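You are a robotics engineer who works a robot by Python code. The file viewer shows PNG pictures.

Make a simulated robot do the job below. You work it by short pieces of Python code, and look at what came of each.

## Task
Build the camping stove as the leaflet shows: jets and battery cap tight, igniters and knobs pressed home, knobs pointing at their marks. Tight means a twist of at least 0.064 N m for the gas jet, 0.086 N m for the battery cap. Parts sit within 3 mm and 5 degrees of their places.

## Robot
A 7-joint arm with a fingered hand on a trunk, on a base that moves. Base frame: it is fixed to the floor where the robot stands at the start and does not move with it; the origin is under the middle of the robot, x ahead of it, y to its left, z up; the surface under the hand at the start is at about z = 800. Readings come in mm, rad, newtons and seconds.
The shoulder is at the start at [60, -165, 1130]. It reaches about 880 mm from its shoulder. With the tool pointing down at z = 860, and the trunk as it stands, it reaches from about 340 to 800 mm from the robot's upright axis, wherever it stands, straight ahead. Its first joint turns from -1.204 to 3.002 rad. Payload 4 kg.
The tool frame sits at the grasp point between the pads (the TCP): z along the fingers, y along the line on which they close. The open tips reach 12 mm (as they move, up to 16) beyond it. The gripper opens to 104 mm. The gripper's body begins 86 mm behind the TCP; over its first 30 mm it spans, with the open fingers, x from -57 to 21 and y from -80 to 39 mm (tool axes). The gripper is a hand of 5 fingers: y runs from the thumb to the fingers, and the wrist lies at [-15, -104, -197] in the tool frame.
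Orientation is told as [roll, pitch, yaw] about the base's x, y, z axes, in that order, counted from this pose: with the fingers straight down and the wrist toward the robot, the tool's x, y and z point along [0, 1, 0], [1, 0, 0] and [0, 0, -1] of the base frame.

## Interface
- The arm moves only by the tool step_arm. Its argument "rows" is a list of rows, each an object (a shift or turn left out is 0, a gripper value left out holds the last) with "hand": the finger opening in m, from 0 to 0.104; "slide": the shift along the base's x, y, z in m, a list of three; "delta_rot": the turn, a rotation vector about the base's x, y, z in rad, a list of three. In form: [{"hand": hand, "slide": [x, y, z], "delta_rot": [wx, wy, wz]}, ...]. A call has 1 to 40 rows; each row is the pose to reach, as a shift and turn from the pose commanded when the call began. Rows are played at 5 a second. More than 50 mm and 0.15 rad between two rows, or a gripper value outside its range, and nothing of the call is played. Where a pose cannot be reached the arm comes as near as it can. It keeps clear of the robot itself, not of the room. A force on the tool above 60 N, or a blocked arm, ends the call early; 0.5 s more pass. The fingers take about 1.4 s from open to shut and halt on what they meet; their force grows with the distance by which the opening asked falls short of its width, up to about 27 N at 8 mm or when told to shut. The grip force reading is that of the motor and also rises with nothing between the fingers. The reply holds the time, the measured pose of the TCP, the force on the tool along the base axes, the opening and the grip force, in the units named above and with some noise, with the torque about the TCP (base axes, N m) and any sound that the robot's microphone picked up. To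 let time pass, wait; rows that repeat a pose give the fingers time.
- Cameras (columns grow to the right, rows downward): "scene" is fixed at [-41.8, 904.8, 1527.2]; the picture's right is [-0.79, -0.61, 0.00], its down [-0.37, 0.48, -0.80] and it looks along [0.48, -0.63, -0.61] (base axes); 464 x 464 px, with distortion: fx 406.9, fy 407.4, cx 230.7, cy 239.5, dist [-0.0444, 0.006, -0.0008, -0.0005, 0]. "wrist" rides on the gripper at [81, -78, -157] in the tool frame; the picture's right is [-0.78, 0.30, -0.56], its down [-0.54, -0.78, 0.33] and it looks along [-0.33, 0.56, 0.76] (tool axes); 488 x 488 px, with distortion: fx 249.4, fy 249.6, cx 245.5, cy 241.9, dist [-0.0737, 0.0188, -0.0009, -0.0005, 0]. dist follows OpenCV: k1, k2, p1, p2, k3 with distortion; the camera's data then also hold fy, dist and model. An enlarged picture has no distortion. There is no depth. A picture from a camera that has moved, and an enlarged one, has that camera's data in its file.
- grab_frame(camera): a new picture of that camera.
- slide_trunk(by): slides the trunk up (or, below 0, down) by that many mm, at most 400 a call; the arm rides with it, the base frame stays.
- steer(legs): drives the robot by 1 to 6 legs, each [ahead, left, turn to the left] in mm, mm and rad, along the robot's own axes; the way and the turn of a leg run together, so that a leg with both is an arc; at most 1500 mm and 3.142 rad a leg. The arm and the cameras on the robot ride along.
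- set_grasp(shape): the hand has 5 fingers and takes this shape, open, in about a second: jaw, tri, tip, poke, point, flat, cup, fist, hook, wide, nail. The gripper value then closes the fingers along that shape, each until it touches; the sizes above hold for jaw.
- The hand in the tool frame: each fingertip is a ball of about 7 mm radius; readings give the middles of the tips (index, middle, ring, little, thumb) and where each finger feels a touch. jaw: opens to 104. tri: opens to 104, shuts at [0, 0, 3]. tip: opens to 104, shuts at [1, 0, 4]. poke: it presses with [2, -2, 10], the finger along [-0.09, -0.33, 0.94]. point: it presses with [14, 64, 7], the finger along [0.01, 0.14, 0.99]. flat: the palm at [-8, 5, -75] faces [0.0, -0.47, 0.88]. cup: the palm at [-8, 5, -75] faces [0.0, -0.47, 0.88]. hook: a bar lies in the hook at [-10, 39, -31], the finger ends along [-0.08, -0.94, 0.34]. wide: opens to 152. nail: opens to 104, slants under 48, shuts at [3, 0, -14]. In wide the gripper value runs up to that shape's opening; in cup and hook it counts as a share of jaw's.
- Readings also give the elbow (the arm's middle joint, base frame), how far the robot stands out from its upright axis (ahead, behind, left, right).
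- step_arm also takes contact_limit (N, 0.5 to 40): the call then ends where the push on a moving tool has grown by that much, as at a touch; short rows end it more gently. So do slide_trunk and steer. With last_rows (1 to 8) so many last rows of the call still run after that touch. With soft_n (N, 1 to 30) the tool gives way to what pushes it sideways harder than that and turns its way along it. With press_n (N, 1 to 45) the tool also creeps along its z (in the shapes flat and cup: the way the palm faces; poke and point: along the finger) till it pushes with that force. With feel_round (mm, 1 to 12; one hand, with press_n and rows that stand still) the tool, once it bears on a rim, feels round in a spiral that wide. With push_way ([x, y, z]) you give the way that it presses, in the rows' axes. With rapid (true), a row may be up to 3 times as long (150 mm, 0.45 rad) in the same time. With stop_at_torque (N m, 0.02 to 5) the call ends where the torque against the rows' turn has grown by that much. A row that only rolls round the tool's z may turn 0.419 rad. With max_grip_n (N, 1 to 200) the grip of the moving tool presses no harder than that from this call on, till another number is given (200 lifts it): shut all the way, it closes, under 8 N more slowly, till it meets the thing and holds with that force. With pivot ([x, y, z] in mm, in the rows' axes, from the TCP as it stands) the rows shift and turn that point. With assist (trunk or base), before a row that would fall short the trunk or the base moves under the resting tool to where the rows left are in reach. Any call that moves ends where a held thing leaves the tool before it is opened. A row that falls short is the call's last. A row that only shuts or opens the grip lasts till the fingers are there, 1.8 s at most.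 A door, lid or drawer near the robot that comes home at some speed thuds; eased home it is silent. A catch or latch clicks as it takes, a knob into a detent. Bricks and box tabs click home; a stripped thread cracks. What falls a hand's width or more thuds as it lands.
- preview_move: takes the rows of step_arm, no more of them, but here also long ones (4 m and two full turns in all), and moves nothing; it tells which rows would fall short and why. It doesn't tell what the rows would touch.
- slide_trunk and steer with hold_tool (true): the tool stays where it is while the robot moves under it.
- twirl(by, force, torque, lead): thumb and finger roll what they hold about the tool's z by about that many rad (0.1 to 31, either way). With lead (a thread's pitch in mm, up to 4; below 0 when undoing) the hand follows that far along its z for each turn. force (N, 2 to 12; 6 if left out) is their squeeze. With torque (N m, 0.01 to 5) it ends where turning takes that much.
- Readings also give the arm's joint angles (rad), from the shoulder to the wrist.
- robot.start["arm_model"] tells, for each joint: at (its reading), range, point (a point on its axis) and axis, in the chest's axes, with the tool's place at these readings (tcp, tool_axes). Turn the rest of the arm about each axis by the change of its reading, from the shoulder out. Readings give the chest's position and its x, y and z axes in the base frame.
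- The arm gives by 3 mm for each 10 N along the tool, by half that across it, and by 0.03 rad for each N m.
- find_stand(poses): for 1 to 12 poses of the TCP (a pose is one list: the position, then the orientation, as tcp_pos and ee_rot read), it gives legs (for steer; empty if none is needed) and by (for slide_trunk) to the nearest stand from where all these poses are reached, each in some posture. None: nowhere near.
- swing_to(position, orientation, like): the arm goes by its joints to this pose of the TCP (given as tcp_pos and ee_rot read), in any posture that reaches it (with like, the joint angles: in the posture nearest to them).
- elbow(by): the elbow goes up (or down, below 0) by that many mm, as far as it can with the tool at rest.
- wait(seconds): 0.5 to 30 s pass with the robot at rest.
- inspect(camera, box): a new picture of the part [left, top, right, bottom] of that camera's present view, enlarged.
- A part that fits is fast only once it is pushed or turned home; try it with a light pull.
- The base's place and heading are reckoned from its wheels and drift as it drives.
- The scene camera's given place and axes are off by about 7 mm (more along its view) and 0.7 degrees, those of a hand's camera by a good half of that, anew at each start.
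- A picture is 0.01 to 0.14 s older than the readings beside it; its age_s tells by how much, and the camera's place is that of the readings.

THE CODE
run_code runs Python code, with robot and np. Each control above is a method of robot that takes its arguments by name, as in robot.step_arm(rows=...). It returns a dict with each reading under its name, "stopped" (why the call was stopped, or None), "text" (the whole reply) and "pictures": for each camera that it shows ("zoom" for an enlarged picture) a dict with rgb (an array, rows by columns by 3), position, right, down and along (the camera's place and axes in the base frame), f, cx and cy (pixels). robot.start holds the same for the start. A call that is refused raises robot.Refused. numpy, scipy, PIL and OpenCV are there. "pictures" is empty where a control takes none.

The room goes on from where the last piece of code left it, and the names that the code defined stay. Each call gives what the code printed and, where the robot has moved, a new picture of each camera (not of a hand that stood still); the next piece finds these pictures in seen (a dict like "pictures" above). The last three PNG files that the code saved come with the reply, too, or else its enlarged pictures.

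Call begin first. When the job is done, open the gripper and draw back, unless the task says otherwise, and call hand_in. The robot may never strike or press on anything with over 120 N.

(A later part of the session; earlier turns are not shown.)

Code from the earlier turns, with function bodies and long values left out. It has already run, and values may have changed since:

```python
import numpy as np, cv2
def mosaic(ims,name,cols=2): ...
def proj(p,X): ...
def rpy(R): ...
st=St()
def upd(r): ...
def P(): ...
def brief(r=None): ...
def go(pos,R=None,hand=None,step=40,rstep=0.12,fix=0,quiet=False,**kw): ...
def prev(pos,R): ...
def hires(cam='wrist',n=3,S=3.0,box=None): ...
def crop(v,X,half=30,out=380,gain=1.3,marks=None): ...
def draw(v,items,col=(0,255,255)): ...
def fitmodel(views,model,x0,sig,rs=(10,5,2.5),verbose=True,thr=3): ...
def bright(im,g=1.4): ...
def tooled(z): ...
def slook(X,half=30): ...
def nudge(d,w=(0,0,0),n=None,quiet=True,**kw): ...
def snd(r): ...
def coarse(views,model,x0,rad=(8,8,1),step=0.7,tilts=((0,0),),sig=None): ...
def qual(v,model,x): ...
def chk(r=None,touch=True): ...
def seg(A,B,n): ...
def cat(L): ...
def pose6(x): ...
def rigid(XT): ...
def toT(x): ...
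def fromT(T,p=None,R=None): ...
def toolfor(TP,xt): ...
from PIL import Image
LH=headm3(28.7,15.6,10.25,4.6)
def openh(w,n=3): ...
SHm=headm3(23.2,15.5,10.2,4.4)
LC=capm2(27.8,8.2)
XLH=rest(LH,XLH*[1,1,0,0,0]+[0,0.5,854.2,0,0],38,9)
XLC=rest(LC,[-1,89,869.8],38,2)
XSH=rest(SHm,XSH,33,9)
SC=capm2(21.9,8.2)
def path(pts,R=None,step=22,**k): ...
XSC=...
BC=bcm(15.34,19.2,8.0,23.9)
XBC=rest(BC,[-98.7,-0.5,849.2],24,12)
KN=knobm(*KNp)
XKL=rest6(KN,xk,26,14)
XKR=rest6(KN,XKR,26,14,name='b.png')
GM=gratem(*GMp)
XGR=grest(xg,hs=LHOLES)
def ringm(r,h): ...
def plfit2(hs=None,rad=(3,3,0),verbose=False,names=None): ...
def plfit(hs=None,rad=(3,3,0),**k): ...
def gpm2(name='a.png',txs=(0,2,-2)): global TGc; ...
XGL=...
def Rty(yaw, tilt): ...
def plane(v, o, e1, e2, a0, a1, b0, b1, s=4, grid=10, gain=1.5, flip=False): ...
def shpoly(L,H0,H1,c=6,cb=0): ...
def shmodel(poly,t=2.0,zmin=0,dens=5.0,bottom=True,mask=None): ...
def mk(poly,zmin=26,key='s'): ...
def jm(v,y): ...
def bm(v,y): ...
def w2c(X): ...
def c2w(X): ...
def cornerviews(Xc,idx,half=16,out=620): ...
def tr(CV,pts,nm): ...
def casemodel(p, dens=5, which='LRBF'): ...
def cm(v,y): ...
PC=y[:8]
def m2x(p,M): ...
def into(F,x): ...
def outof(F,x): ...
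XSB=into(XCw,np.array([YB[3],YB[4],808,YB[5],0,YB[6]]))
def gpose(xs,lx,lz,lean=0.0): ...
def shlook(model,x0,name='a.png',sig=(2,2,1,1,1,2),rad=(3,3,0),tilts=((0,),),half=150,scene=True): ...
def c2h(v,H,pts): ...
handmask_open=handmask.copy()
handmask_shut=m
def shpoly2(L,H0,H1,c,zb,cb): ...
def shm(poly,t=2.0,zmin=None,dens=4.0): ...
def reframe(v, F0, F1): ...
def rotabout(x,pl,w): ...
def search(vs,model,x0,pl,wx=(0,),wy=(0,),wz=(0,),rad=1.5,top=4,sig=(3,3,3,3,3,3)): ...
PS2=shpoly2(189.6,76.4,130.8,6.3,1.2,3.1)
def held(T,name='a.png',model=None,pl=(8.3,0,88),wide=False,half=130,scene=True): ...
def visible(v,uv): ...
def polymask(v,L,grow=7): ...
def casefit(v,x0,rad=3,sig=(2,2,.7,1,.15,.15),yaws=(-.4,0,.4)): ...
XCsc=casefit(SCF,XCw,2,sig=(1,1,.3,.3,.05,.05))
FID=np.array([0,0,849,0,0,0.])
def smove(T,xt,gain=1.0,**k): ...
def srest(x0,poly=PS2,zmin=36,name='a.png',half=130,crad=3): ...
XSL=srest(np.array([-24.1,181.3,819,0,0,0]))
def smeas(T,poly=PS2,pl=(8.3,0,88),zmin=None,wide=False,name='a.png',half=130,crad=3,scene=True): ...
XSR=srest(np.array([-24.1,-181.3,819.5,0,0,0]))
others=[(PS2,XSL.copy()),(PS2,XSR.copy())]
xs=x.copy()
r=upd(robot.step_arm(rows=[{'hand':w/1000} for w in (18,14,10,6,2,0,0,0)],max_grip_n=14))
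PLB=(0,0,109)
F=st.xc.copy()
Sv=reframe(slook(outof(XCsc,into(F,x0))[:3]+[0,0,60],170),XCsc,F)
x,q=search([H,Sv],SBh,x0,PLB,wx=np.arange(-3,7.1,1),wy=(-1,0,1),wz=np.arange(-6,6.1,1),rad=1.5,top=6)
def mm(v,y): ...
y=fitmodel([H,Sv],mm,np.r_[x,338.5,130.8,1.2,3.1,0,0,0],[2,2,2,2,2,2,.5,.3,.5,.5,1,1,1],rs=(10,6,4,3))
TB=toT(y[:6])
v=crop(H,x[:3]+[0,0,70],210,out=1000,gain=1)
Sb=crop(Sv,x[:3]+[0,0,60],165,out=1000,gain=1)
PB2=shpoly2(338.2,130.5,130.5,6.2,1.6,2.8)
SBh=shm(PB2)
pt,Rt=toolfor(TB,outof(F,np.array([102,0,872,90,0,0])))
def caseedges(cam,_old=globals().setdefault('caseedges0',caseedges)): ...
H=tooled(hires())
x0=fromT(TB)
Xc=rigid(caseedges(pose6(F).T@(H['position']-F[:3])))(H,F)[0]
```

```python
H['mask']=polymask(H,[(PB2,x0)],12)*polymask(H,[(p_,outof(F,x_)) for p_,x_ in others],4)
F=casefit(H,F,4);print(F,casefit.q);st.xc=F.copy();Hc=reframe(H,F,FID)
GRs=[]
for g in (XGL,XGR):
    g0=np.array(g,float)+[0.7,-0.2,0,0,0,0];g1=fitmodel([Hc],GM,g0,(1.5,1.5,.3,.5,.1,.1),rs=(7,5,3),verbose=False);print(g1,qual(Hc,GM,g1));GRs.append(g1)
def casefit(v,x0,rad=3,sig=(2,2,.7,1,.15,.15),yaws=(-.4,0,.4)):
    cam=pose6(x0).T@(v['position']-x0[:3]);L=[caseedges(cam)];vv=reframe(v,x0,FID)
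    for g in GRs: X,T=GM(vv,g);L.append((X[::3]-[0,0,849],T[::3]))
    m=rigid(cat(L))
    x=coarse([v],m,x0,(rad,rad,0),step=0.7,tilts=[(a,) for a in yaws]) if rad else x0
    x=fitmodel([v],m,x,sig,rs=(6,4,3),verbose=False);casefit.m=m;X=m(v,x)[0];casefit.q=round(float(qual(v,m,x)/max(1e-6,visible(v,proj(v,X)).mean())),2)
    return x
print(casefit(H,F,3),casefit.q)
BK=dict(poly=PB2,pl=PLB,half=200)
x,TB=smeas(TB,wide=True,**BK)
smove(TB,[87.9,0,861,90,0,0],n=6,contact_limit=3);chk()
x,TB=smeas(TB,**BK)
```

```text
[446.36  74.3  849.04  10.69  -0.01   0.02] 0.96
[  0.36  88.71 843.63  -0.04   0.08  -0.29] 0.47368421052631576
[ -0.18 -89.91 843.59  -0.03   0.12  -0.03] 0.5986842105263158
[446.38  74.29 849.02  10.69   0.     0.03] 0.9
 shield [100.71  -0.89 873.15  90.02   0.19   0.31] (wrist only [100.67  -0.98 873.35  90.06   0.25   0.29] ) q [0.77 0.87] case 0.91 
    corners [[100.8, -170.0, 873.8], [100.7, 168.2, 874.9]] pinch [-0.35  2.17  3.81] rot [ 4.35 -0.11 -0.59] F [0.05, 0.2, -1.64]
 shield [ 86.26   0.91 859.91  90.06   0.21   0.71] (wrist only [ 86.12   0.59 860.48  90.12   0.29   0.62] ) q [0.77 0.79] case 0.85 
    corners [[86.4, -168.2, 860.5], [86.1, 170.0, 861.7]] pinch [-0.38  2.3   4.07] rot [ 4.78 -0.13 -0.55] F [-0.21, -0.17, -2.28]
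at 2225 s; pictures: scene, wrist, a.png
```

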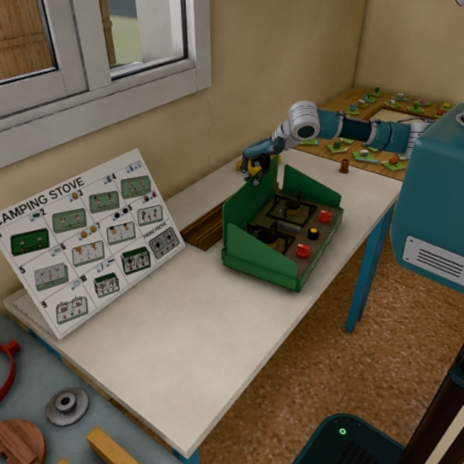

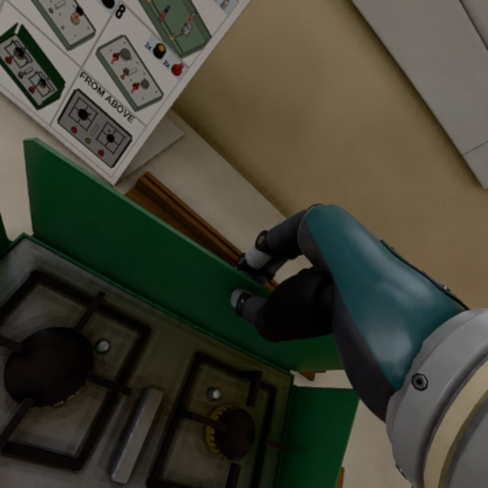

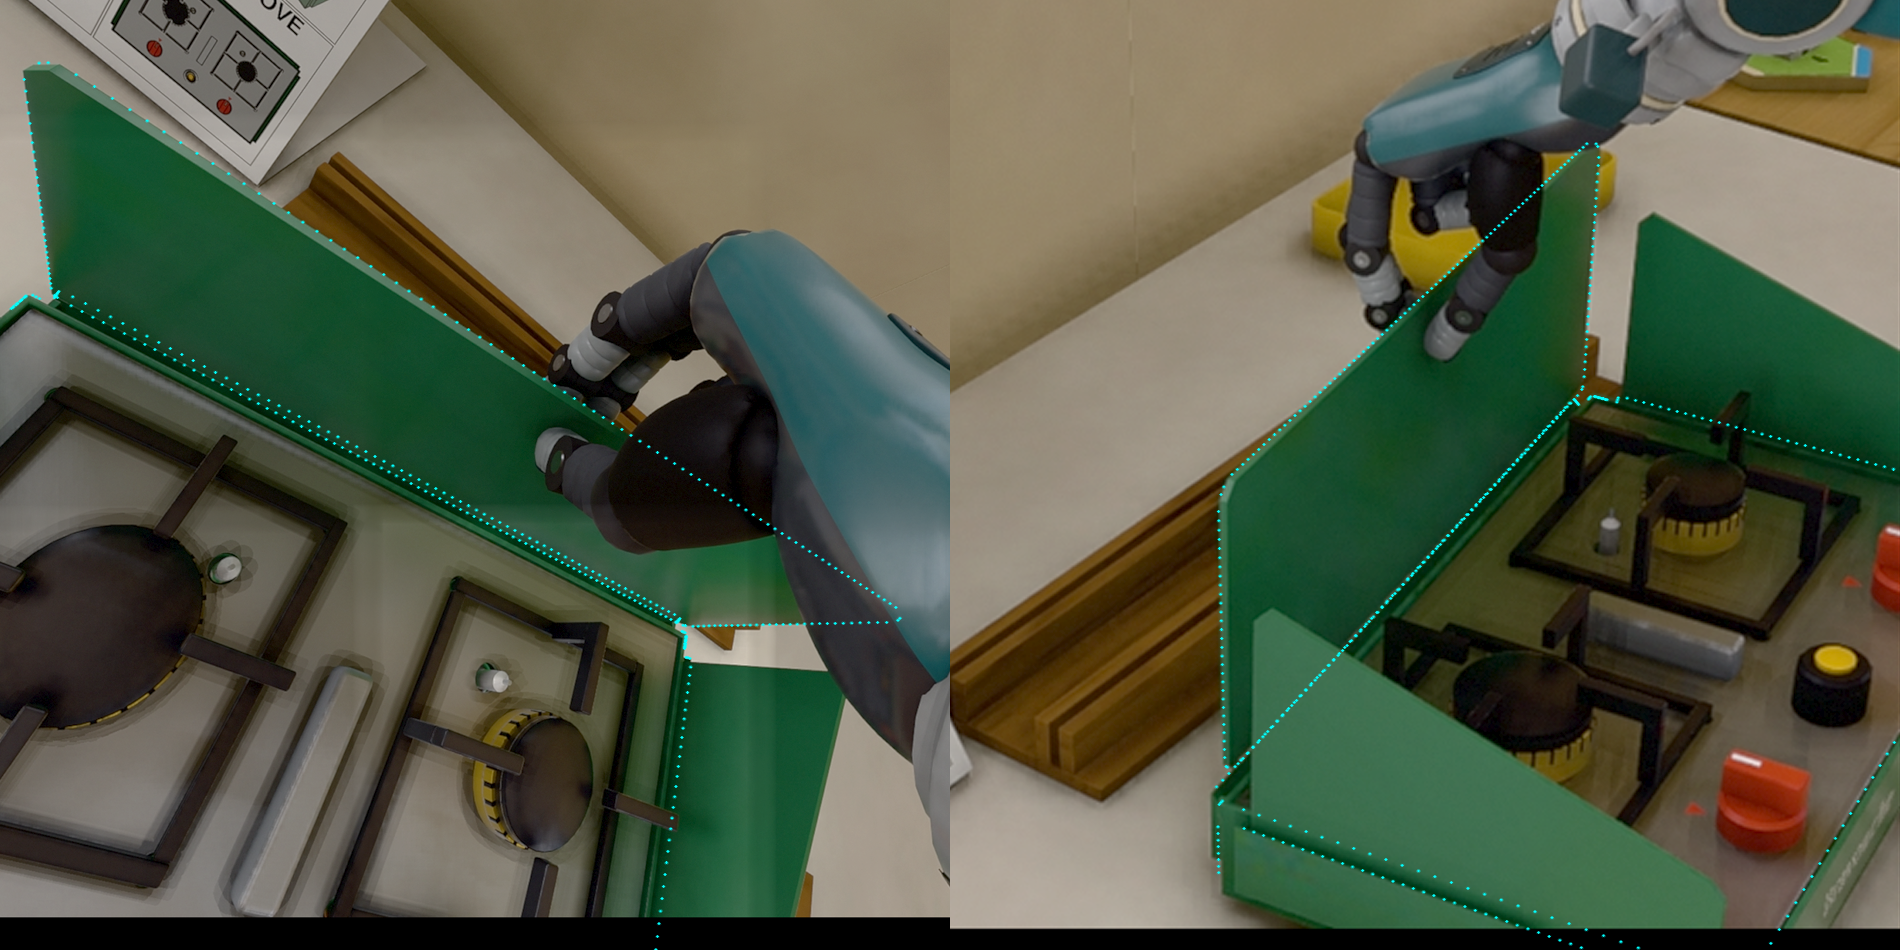

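```python
smove(TB,[88.3,0,853.8,90,0,0.2],n=3,contact_limit=3);chk()
x,TB=smeas(TB,**BK)
if abs(x[0]-88.3)+abs(x[3]-90)*2.95>1.6 or abs(x[1])>1.2:
    smove(TB,[88.3,0,853.3,90,0,0.2],0.85,n=2,contact_limit=3);chk()
    x,TB=smeas(TB,**BK)
```

```text
shield [ 89.02  -1.13 854.69  90.04  -0.34  -0.11] (wrist only [ 88.9   -1.35 855.03  90.1   -0.26  -0.14] ) q [0.74 0.76] case 0.86 
    corners [[89.1, -170.2, 856.9], [88.9, 168.0, 854.9]] pinch [-0.57  2.17  3.72] rot [ 4.62 -0.01 -0.54] F [-0.29, -0.01, -2.11]
at 2227 s; pictures: scene, wrist, a.png
```

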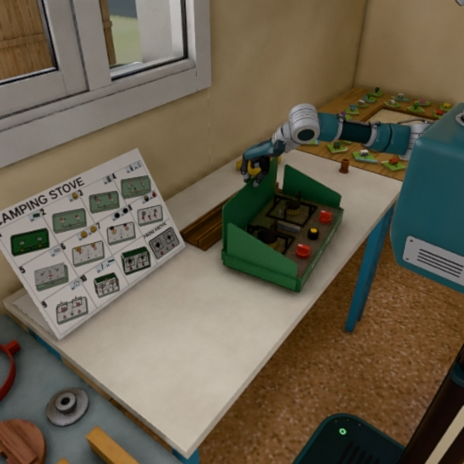

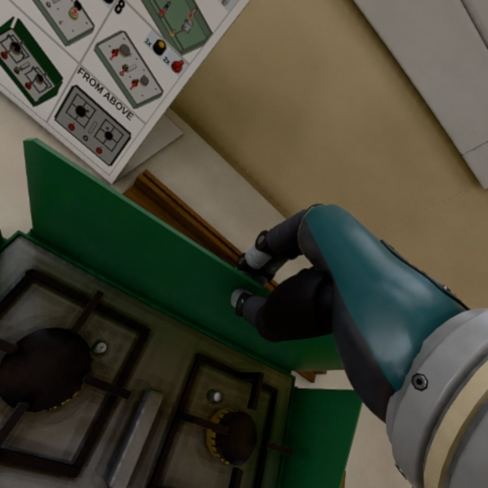

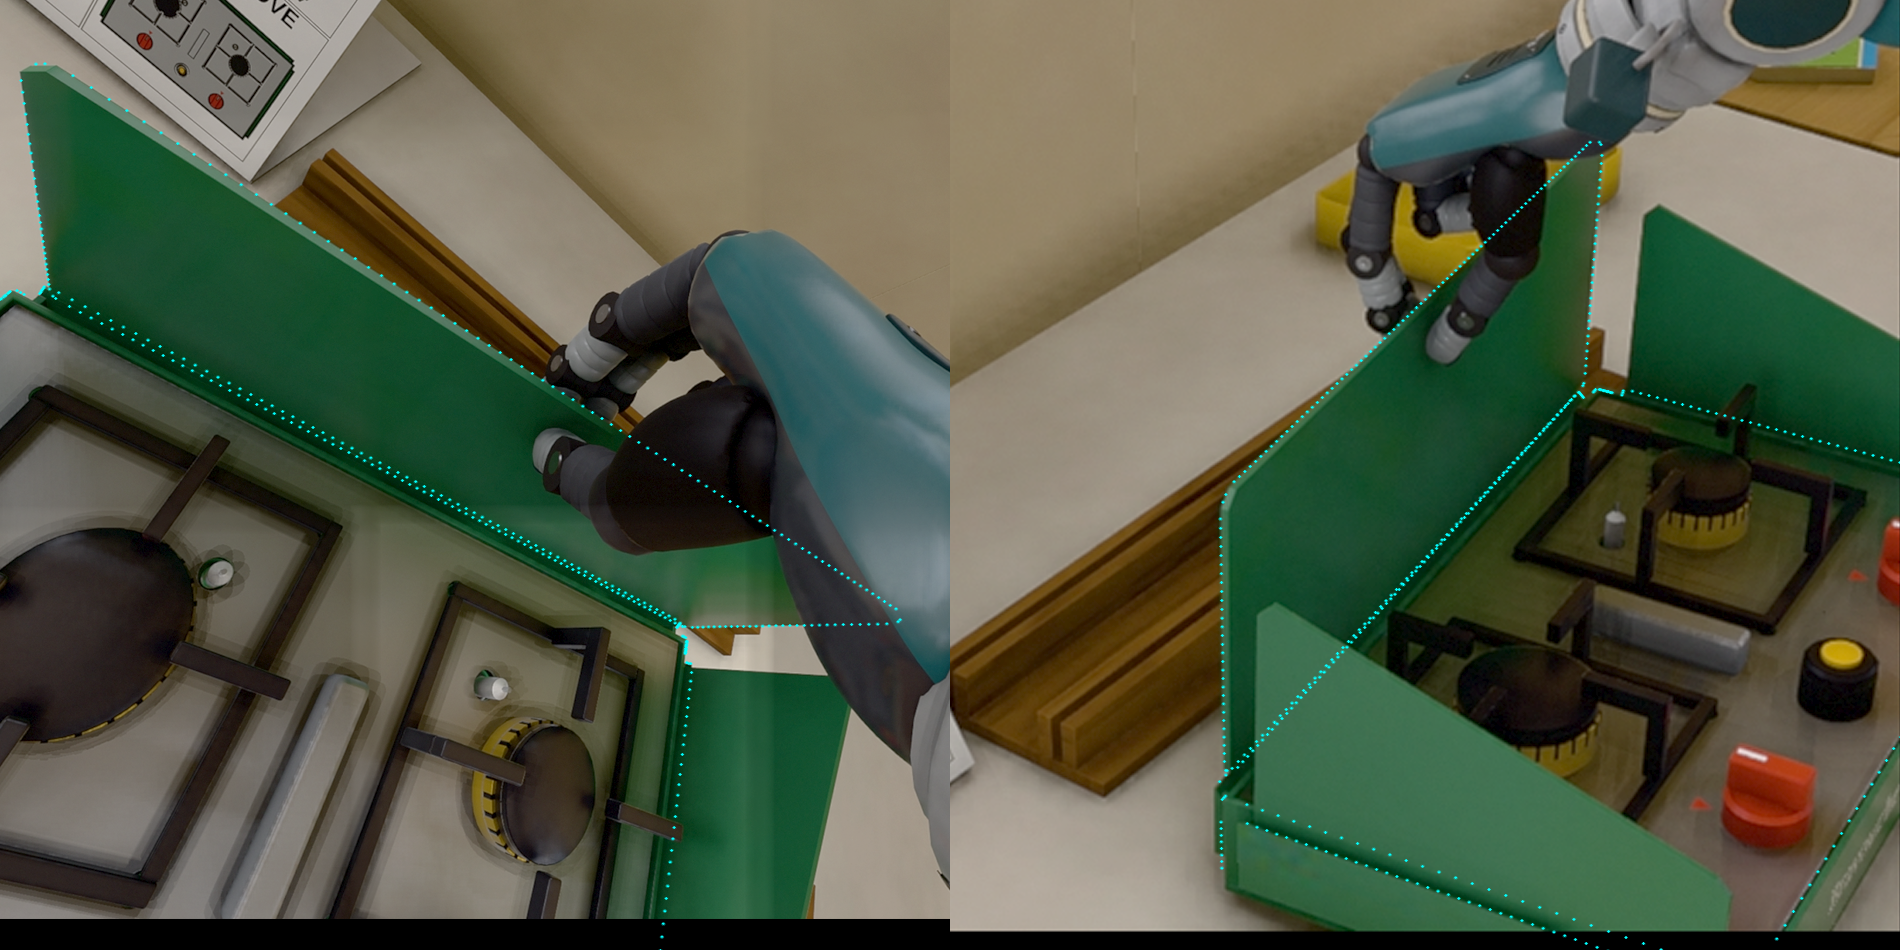

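```python
Rc=pose6(st.xc)
nudge(Rc@[-1.2,1.1,-13],n=6,contact_limit=3,quiet=False)
x,TB=smeas(TB,zmin=13,**BK)
```

```text
t 2228.7 p [531.8, 91.2, 952.9] rot [-0.007, -0.082, 0.199] F [0.0, 0.6, -1.4] T [0.0, 0.03, -0.03] w 5.8 g 14.4 stop None
 shield [ 86.79   0.33 841.6   89.9   -0.17   0.6 ] (wrist only [ 86.72   0.28 841.61  89.89  -0.2    0.63] ) q [0.62 0.8 ] case 0.86 
    corners [[86.5, -168.8, 843.3], [87.1, 169.4, 842.3]] pinch [-0.47  2.17  3.97] rot [ 5.37 -0.18 -0.66] F [0.01, -0.18, -2.39]
at 2229 s; pictures: scene, wrist, a.png
```

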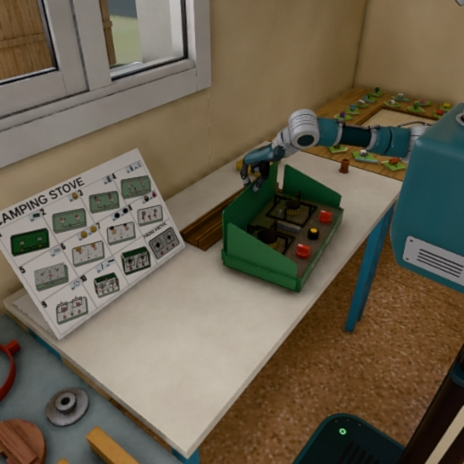

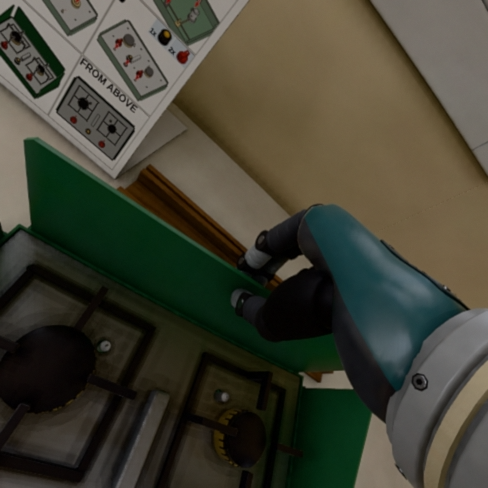

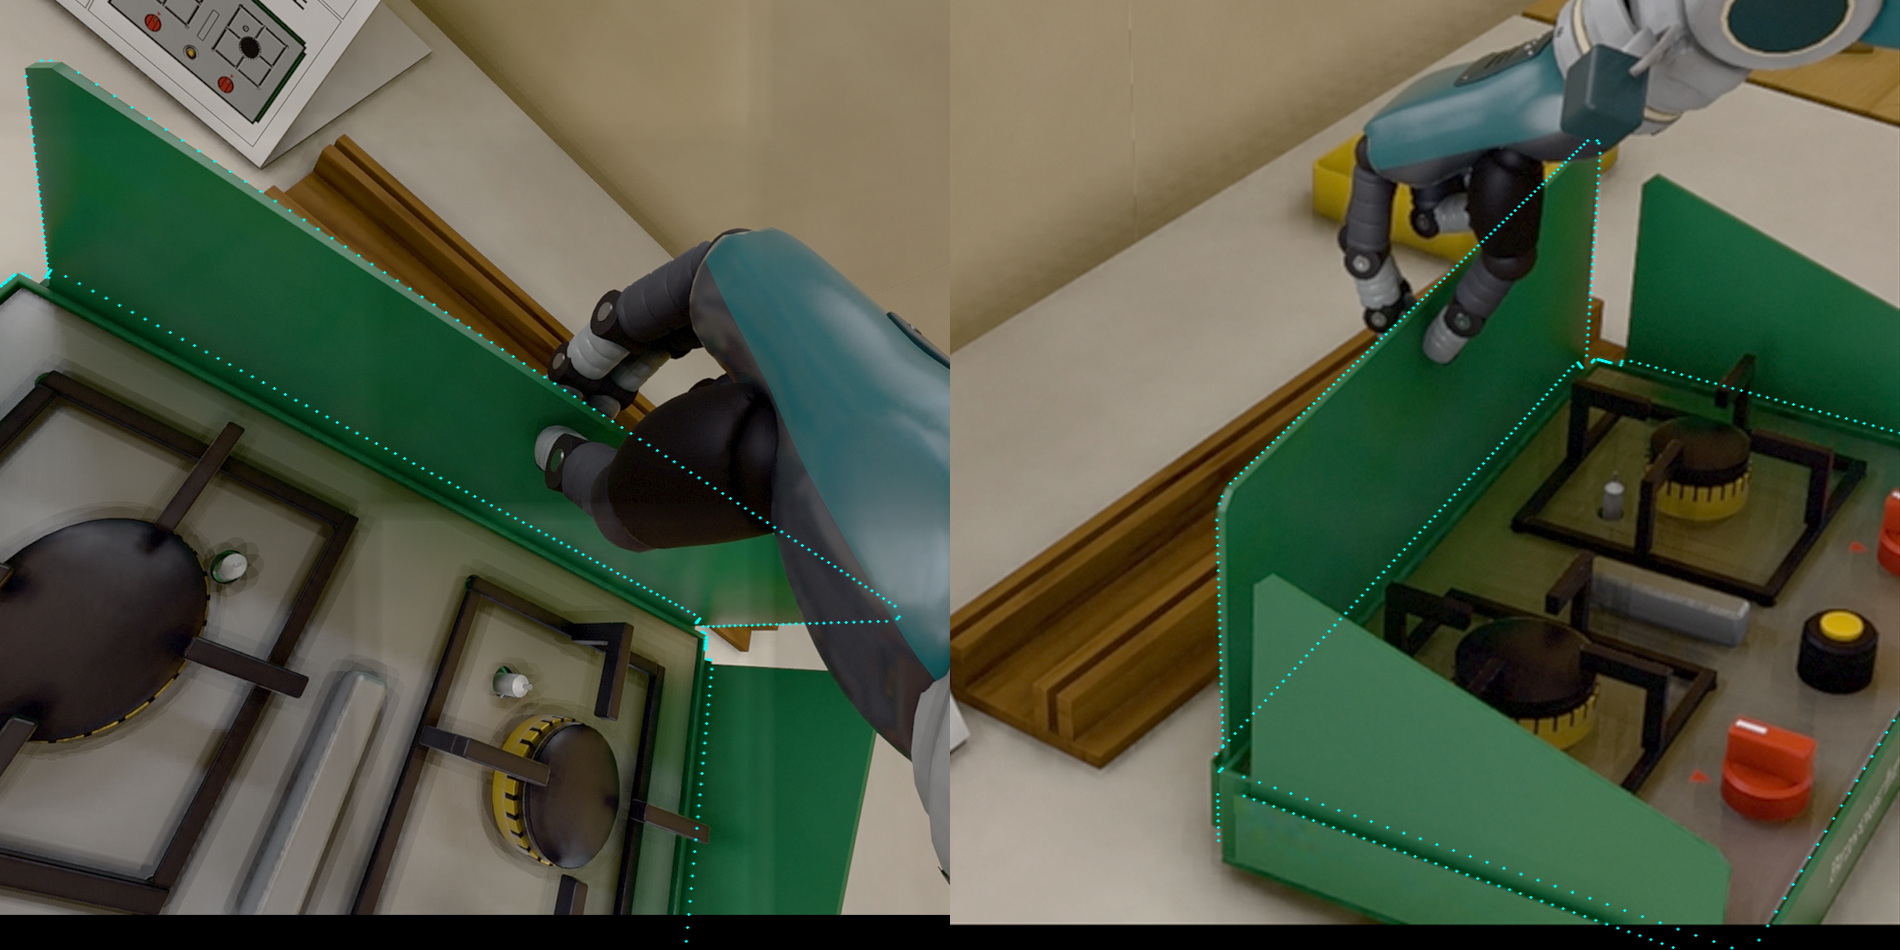

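```python
nudge(Rc@[-0.5,-0.3,-27],n=12,contact_limit=4,quiet=False)
x,TB=smeas(TB,zmin=35,**BK)
```

```text
t 2232.2 p [531.1, 90.3, 932.3] rot [-0.007, -0.083, 0.199] F [0.1, -0.5, -0.1] T [0.0, 0.03, -0.04] w 4.7 g 14.2 stop stopped in row 12: the force on the tool changed by as much as was asked; the commanded pose now lies on the row's line, as far along as the tool got
 shield [ 86.06   0.2  820.91  89.81  -0.11   0.97] (wrist only [ 86.03  -0.04 821.38  89.9    0.02   0.83] ) q [0.59 0.77] case 0.84 
    corners [[85.5, -168.9, 822.4], [86.6, 169.3, 821.8]] pinch [-0.39  2.2   3.71] rot [ 5.71 -0.21 -0.75] F [0.12, -0.49, 0.13]
at 2233 s; pictures: scene, wrist, a.png
```

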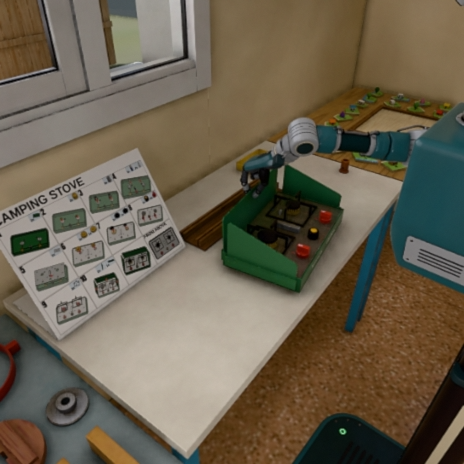

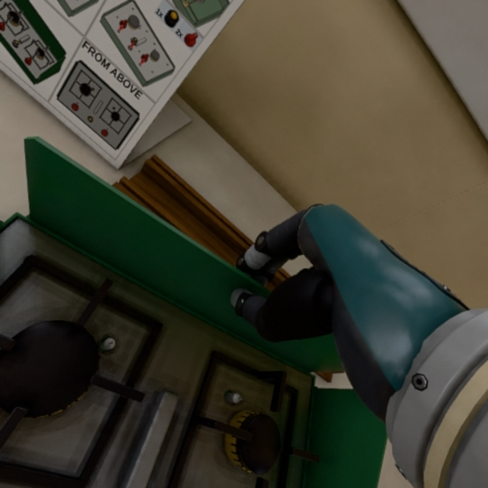

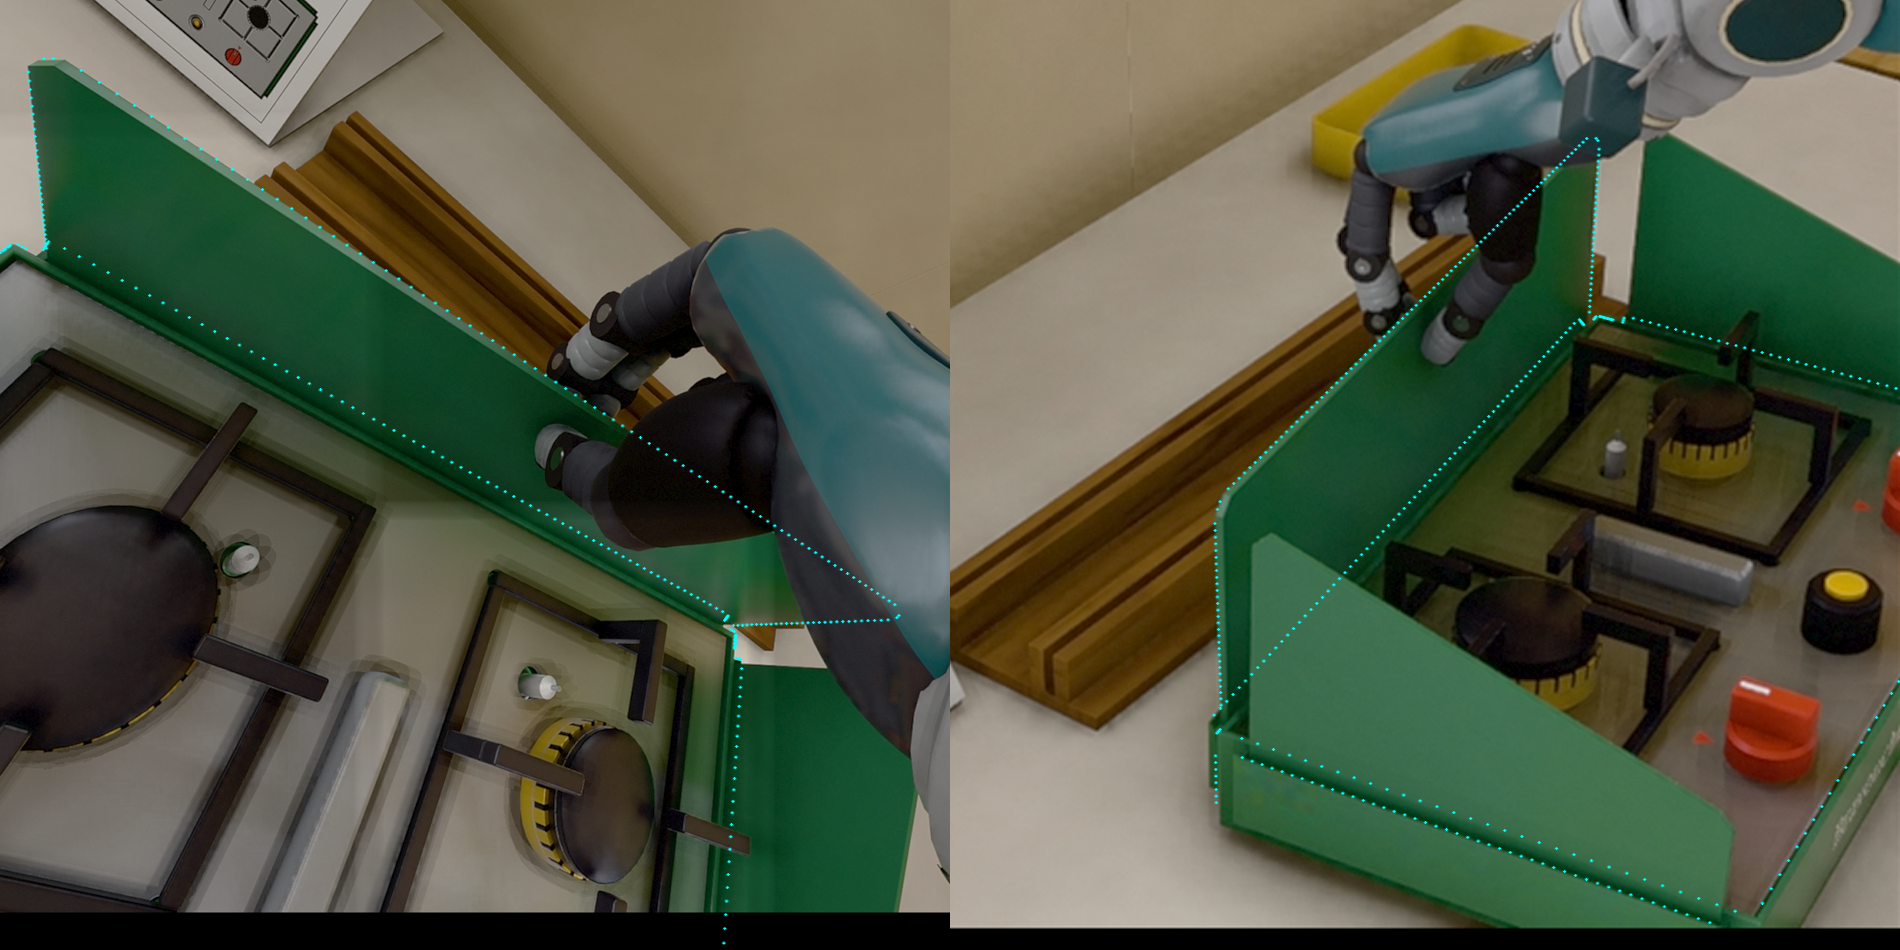

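```python
r=upd(robot.step_arm(rows=[{'hand':w/1000} for w in (4,8,12,16,20,24,24)]));snd(r);brief();print(r.get('touch'),r['fingertips'])
if not any(t is not None for t in (r.get('touch') or [])):
    nudge([0,0,50],n=7,contact_limit=2.5,quiet=False)
    nudge([-40,0,50],n=3)
handmask=handmask_open
XSBk=srest(np.array([87.2,0,820,90,0,0]),poly=PB2,half=200)
```

```text
t 2234.9 p [530.9, 90.4, 932.4] rot [-0.007, -0.083, 0.199] F [0.0, -0.2, -0.4] T [0.01, -0.02, -0.01] w 26.2 g 0.2 stop None
None [[9.2, 18.6, 4.2], [-8.7, 19.8, 3.4], [-25.1, -7.0, -56.3], [-36.6, -8.6, -61.7], [-0.3, -20.0, 1.3]]
t 2237.3 p [531.2, 92.0, 980.4] rot [-0.007, -0.083, 0.199] F [-0.3, -0.4, 0.2] T [0.0, 0.02, 0.0] w 26.2 g 0.1 stop None
 rest [ 86.55   0.37 821.18  89.87  -0.07   0.86] [0.57 0.86] case 0.85
at 2239 s; pictures: scene, wrist, a.png
```

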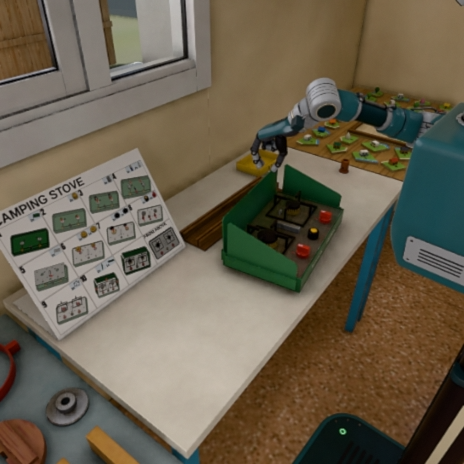

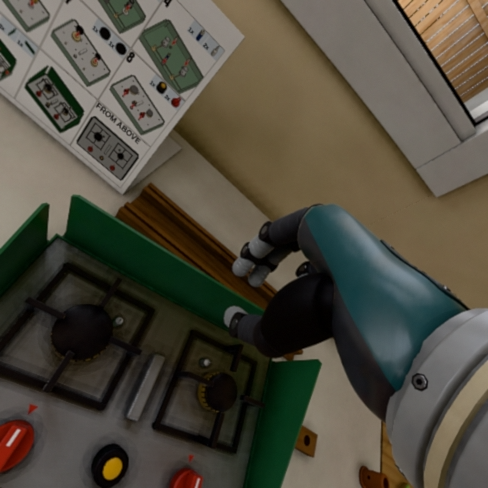

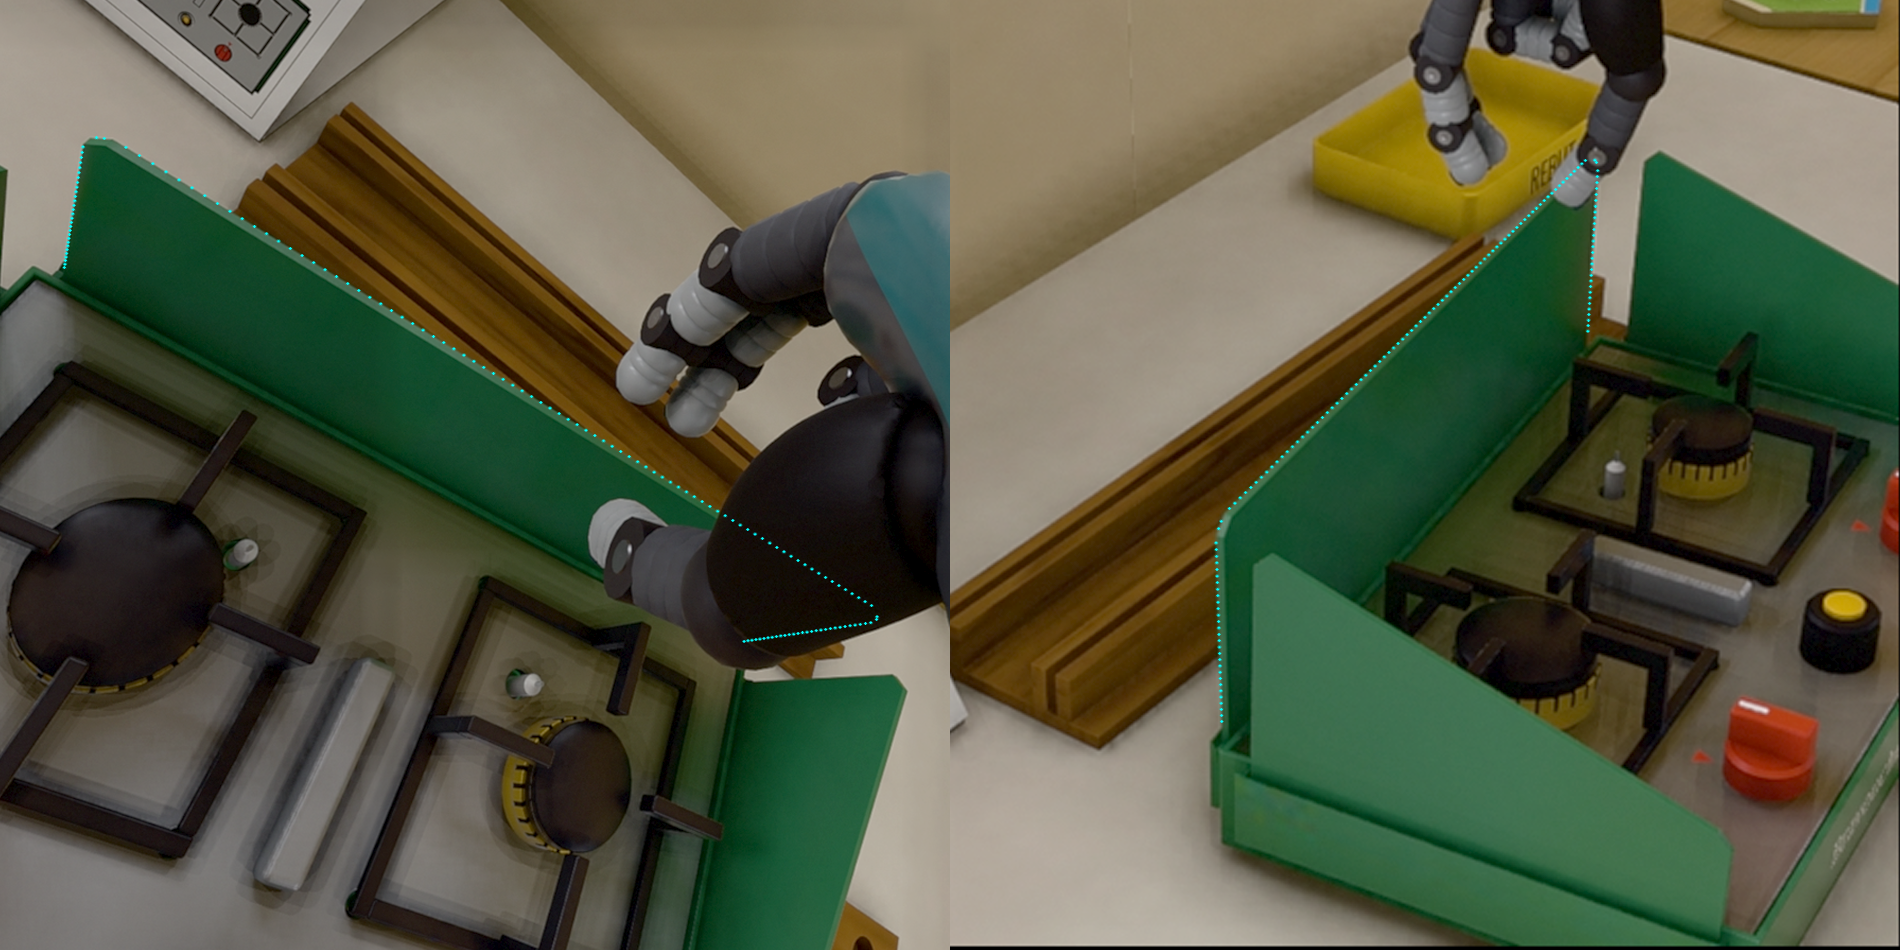

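```python
others=[(PS2,XSL.copy()),(PS2,XSR.copy()),(PB2,XSBk.copy())]
openh(60,n=4)
FV=[]
def snap():
    upd(robot.wait(seconds=0.5));H=tooled(hires())
    H['mask']=polymask(H,[(p_,outof(st.xc,x_)) for p_,x_ in others],4);F=casefit(H,st.xc,4);H['mask']=None;print(F,casefit.q);FV.append(reframe(H,F,FID))
for p,yaw in [((450,30,1090),0.2),((440,-120,1070),0.9),((470,-210,1050),1.35)]:
    t=prev(p,[0,0,yaw]);print(t.split('\n')[0])
    if 'every row' in t: go(p,[0,0,yaw]);chk(touch=False);snap()
mosaic([crop(v,[-20,0,880],270,out=950,gain=1.6) for v in FV],'a.png',2)
```

```text
t 2240.4 p [489.7, 90.7, 1034.3] rot [-0.008, -0.084, 0.198] F [-0.7, 0.0, 0.4] T [0.0, 0.05, -0.03] w 58.5 g 0.0 stop None
every row is in reach
t 2241.6 p [449.8, 30.0, 1086.9] rot [0.001, 0.001, 0.196] F [-0.6, -0.1, 0.4] T [0.0, -0.02, 0.01] w 58.5 g 0.0 stop None
[446.74  74.16 848.89  10.6   -0.11   0.48] 0.93
every row is in reach
t 2243.7 p [439.2, -119.7, 1068.8] rot [0.002, -0.006, 0.899] F [0.0, -0.2, -0.3] T [0.02, 0.0, 0.01] w 58.5 g 0.1 stop None
[446.4   73.82 845.43  10.73  -0.02   0.15] 0.9
every row is in reach
t 2245.5 p [472.7, -208.7, 1053.1] rot [0.004, -0.003, 1.354] F [-0.6, -0.6, 0.5] T [0.0, 0.03, -0.01] w 58.5 g 0.1 stop None
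[446.    74.99 846.84  10.73   0.01  -0.07] 0.91
at 2246 s; pictures: scene, wrist, a.png
```

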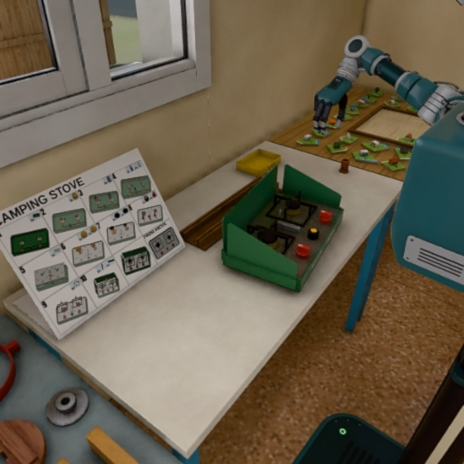

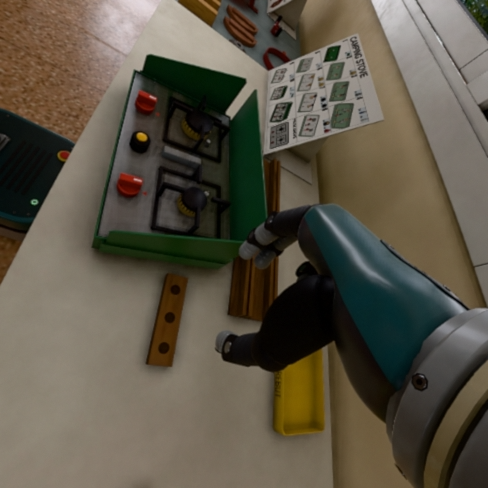

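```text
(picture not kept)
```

```python
FV2=[]
for v in FV:
    v=dict(v);v['mask']=polymask(v,others,3);f=casefit(v,FID.copy(),0,sig=(2,2,3,1,.6,.6));v['mask']=None;print('case',f-FID,casefit.q);FV2.append(reframe(v,f,FID))
out=[]
for nm,poly,x0,nom in [('left',PS2,XSL,(-24.1,181.3)),('right',PS2,XSR,(-24.1,-181.3)),('back',PB2,XSBk,(87.2,0))]:
    m=shm(poly,zmin=36);x=fitmodel(FV2,m,x0,(2,2,2,1,3,3),rs=(8,5,3),verbose=False);c=x[:3]+pose6(x)@[0,0,55]
    print(nm,x,'middle off by',(c[:2]-nom).round(1),[round(float(qual(v,m,x)),2) for v in FV2]);out.append((m,x))
off=np.array([0.7,-0.2,0])
for nm,m,x0 in [('Lcap',LC,XLC),('Scap',SC,XSC),('Lhead',LH,XLH),('Shead',SHm,XSH),('bat',BC,XBC),('kL',KN,XKL),('kR',KN,XKR),('gL',GM,XGL),('gR',GM,XGR)]:
    x0=np.array(x0,float).copy();x0[:3]+=off
    try:
        x=fitmodel(FV2,m,x0,np.full(len(x0),2.0),rs=(5,3),verbose=False);print(nm,x,'change',(x-x0).round(1),[round(float(qual(v,m,x)),2) for v in FV2]);out.append((m,x))
    except Exception as e: print(nm,e)
v=FV2[1];c=crop(v,[-20,0,880],250,out=1500,gain=1.6)
Image.fromarray(draw(c,[m(v,x)[0] for m,x in out])).save('a.png')
v=FV2[2];mosaic([crop(v,[-100,-183,850],45,out=700,gain=1.8),crop(v,[50,-183,850],45,out=700,gain=1.8)],'b.png',2)
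```

```text
case [-0.03 -0.01  0.04  0.01  0.    0.12] 0.93
case [ 0.03  0.08 -0.21  0.01  0.01 -0.03] 0.9
case [ 0.03  0.12 -0.17 -0.    0.01 -0.05] 0.91
left [-26.04 180.96 820.2    0.1    1.3    0.03] middle off by [-1.9 -1.6] [0.47, 1.0, 1.0]
right [ -21.91 -180.59  820.07   -0.01    2.15   -1.34] middle off by [ 0.9 -1.3] [0.48, 0.67, 0.62]
back [ 86.12  -0.59 818.66  90.02  -0.89   1.42] middle off by [0.3 0.3] [0.55, 0.7, 0.69]
Lcap [ -1.81  89.6  870.94  -0.03   0.01] change [-0.5  0.3  0.8  0.3 -0.2] [0.65, 0.69, 0.79]
Scap [ -0.51 -89.96 868.37  -2.41  -2.  ] change [-0.   1.3 -1.7 -2.4 -1.5] [0.72, 0.84, 0.71]
Lhead [ -1.83  88.15 854.52   0.87   1.62] change [-0.5  0.1  0.2  1.   0.9] [0.3, 0.53, 0.53]
Shead [ -1.07 -90.13 854.86   0.58   0.35] change [-1.2  0.2  1.   1.1  0.4] [0.44, 0.52, 0.56]
bat [-99.13  -0.11 849.21   0.61  -0.52] change [-1.   0.3  0.   0.6 -0.3] [0.87, 1.0, 0.96]
kL [-103.17   89.6   853.28    0.49    1.44    0.19] change [-0.8  0.1  0.9  0.8  1.6 -0.2] [0.76, 0.88, 0.87]
kR [-103.02  -90.28  851.75   -0.01   -0.61    0.14] change [-1.   0.4 -0.2 -0.1 -0.9 -0.3] [0.64, 0.9, 0.89]
gL [  0.08  88.52 844.18  -0.09  -0.09  -0.05] change [-0.8 -0.   0.2 -0.1 -0.1  0.2] [0.82, 0.82, 0.85]
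gR [  0.01 -89.92 843.28  -0.16   0.01  -0.23] change [-0.6 -0.1 -0.3 -0.1  0.  -0.3] [0.73, 0.88, 0.88]
at 2246 s; pictures: a.png, b.png
```

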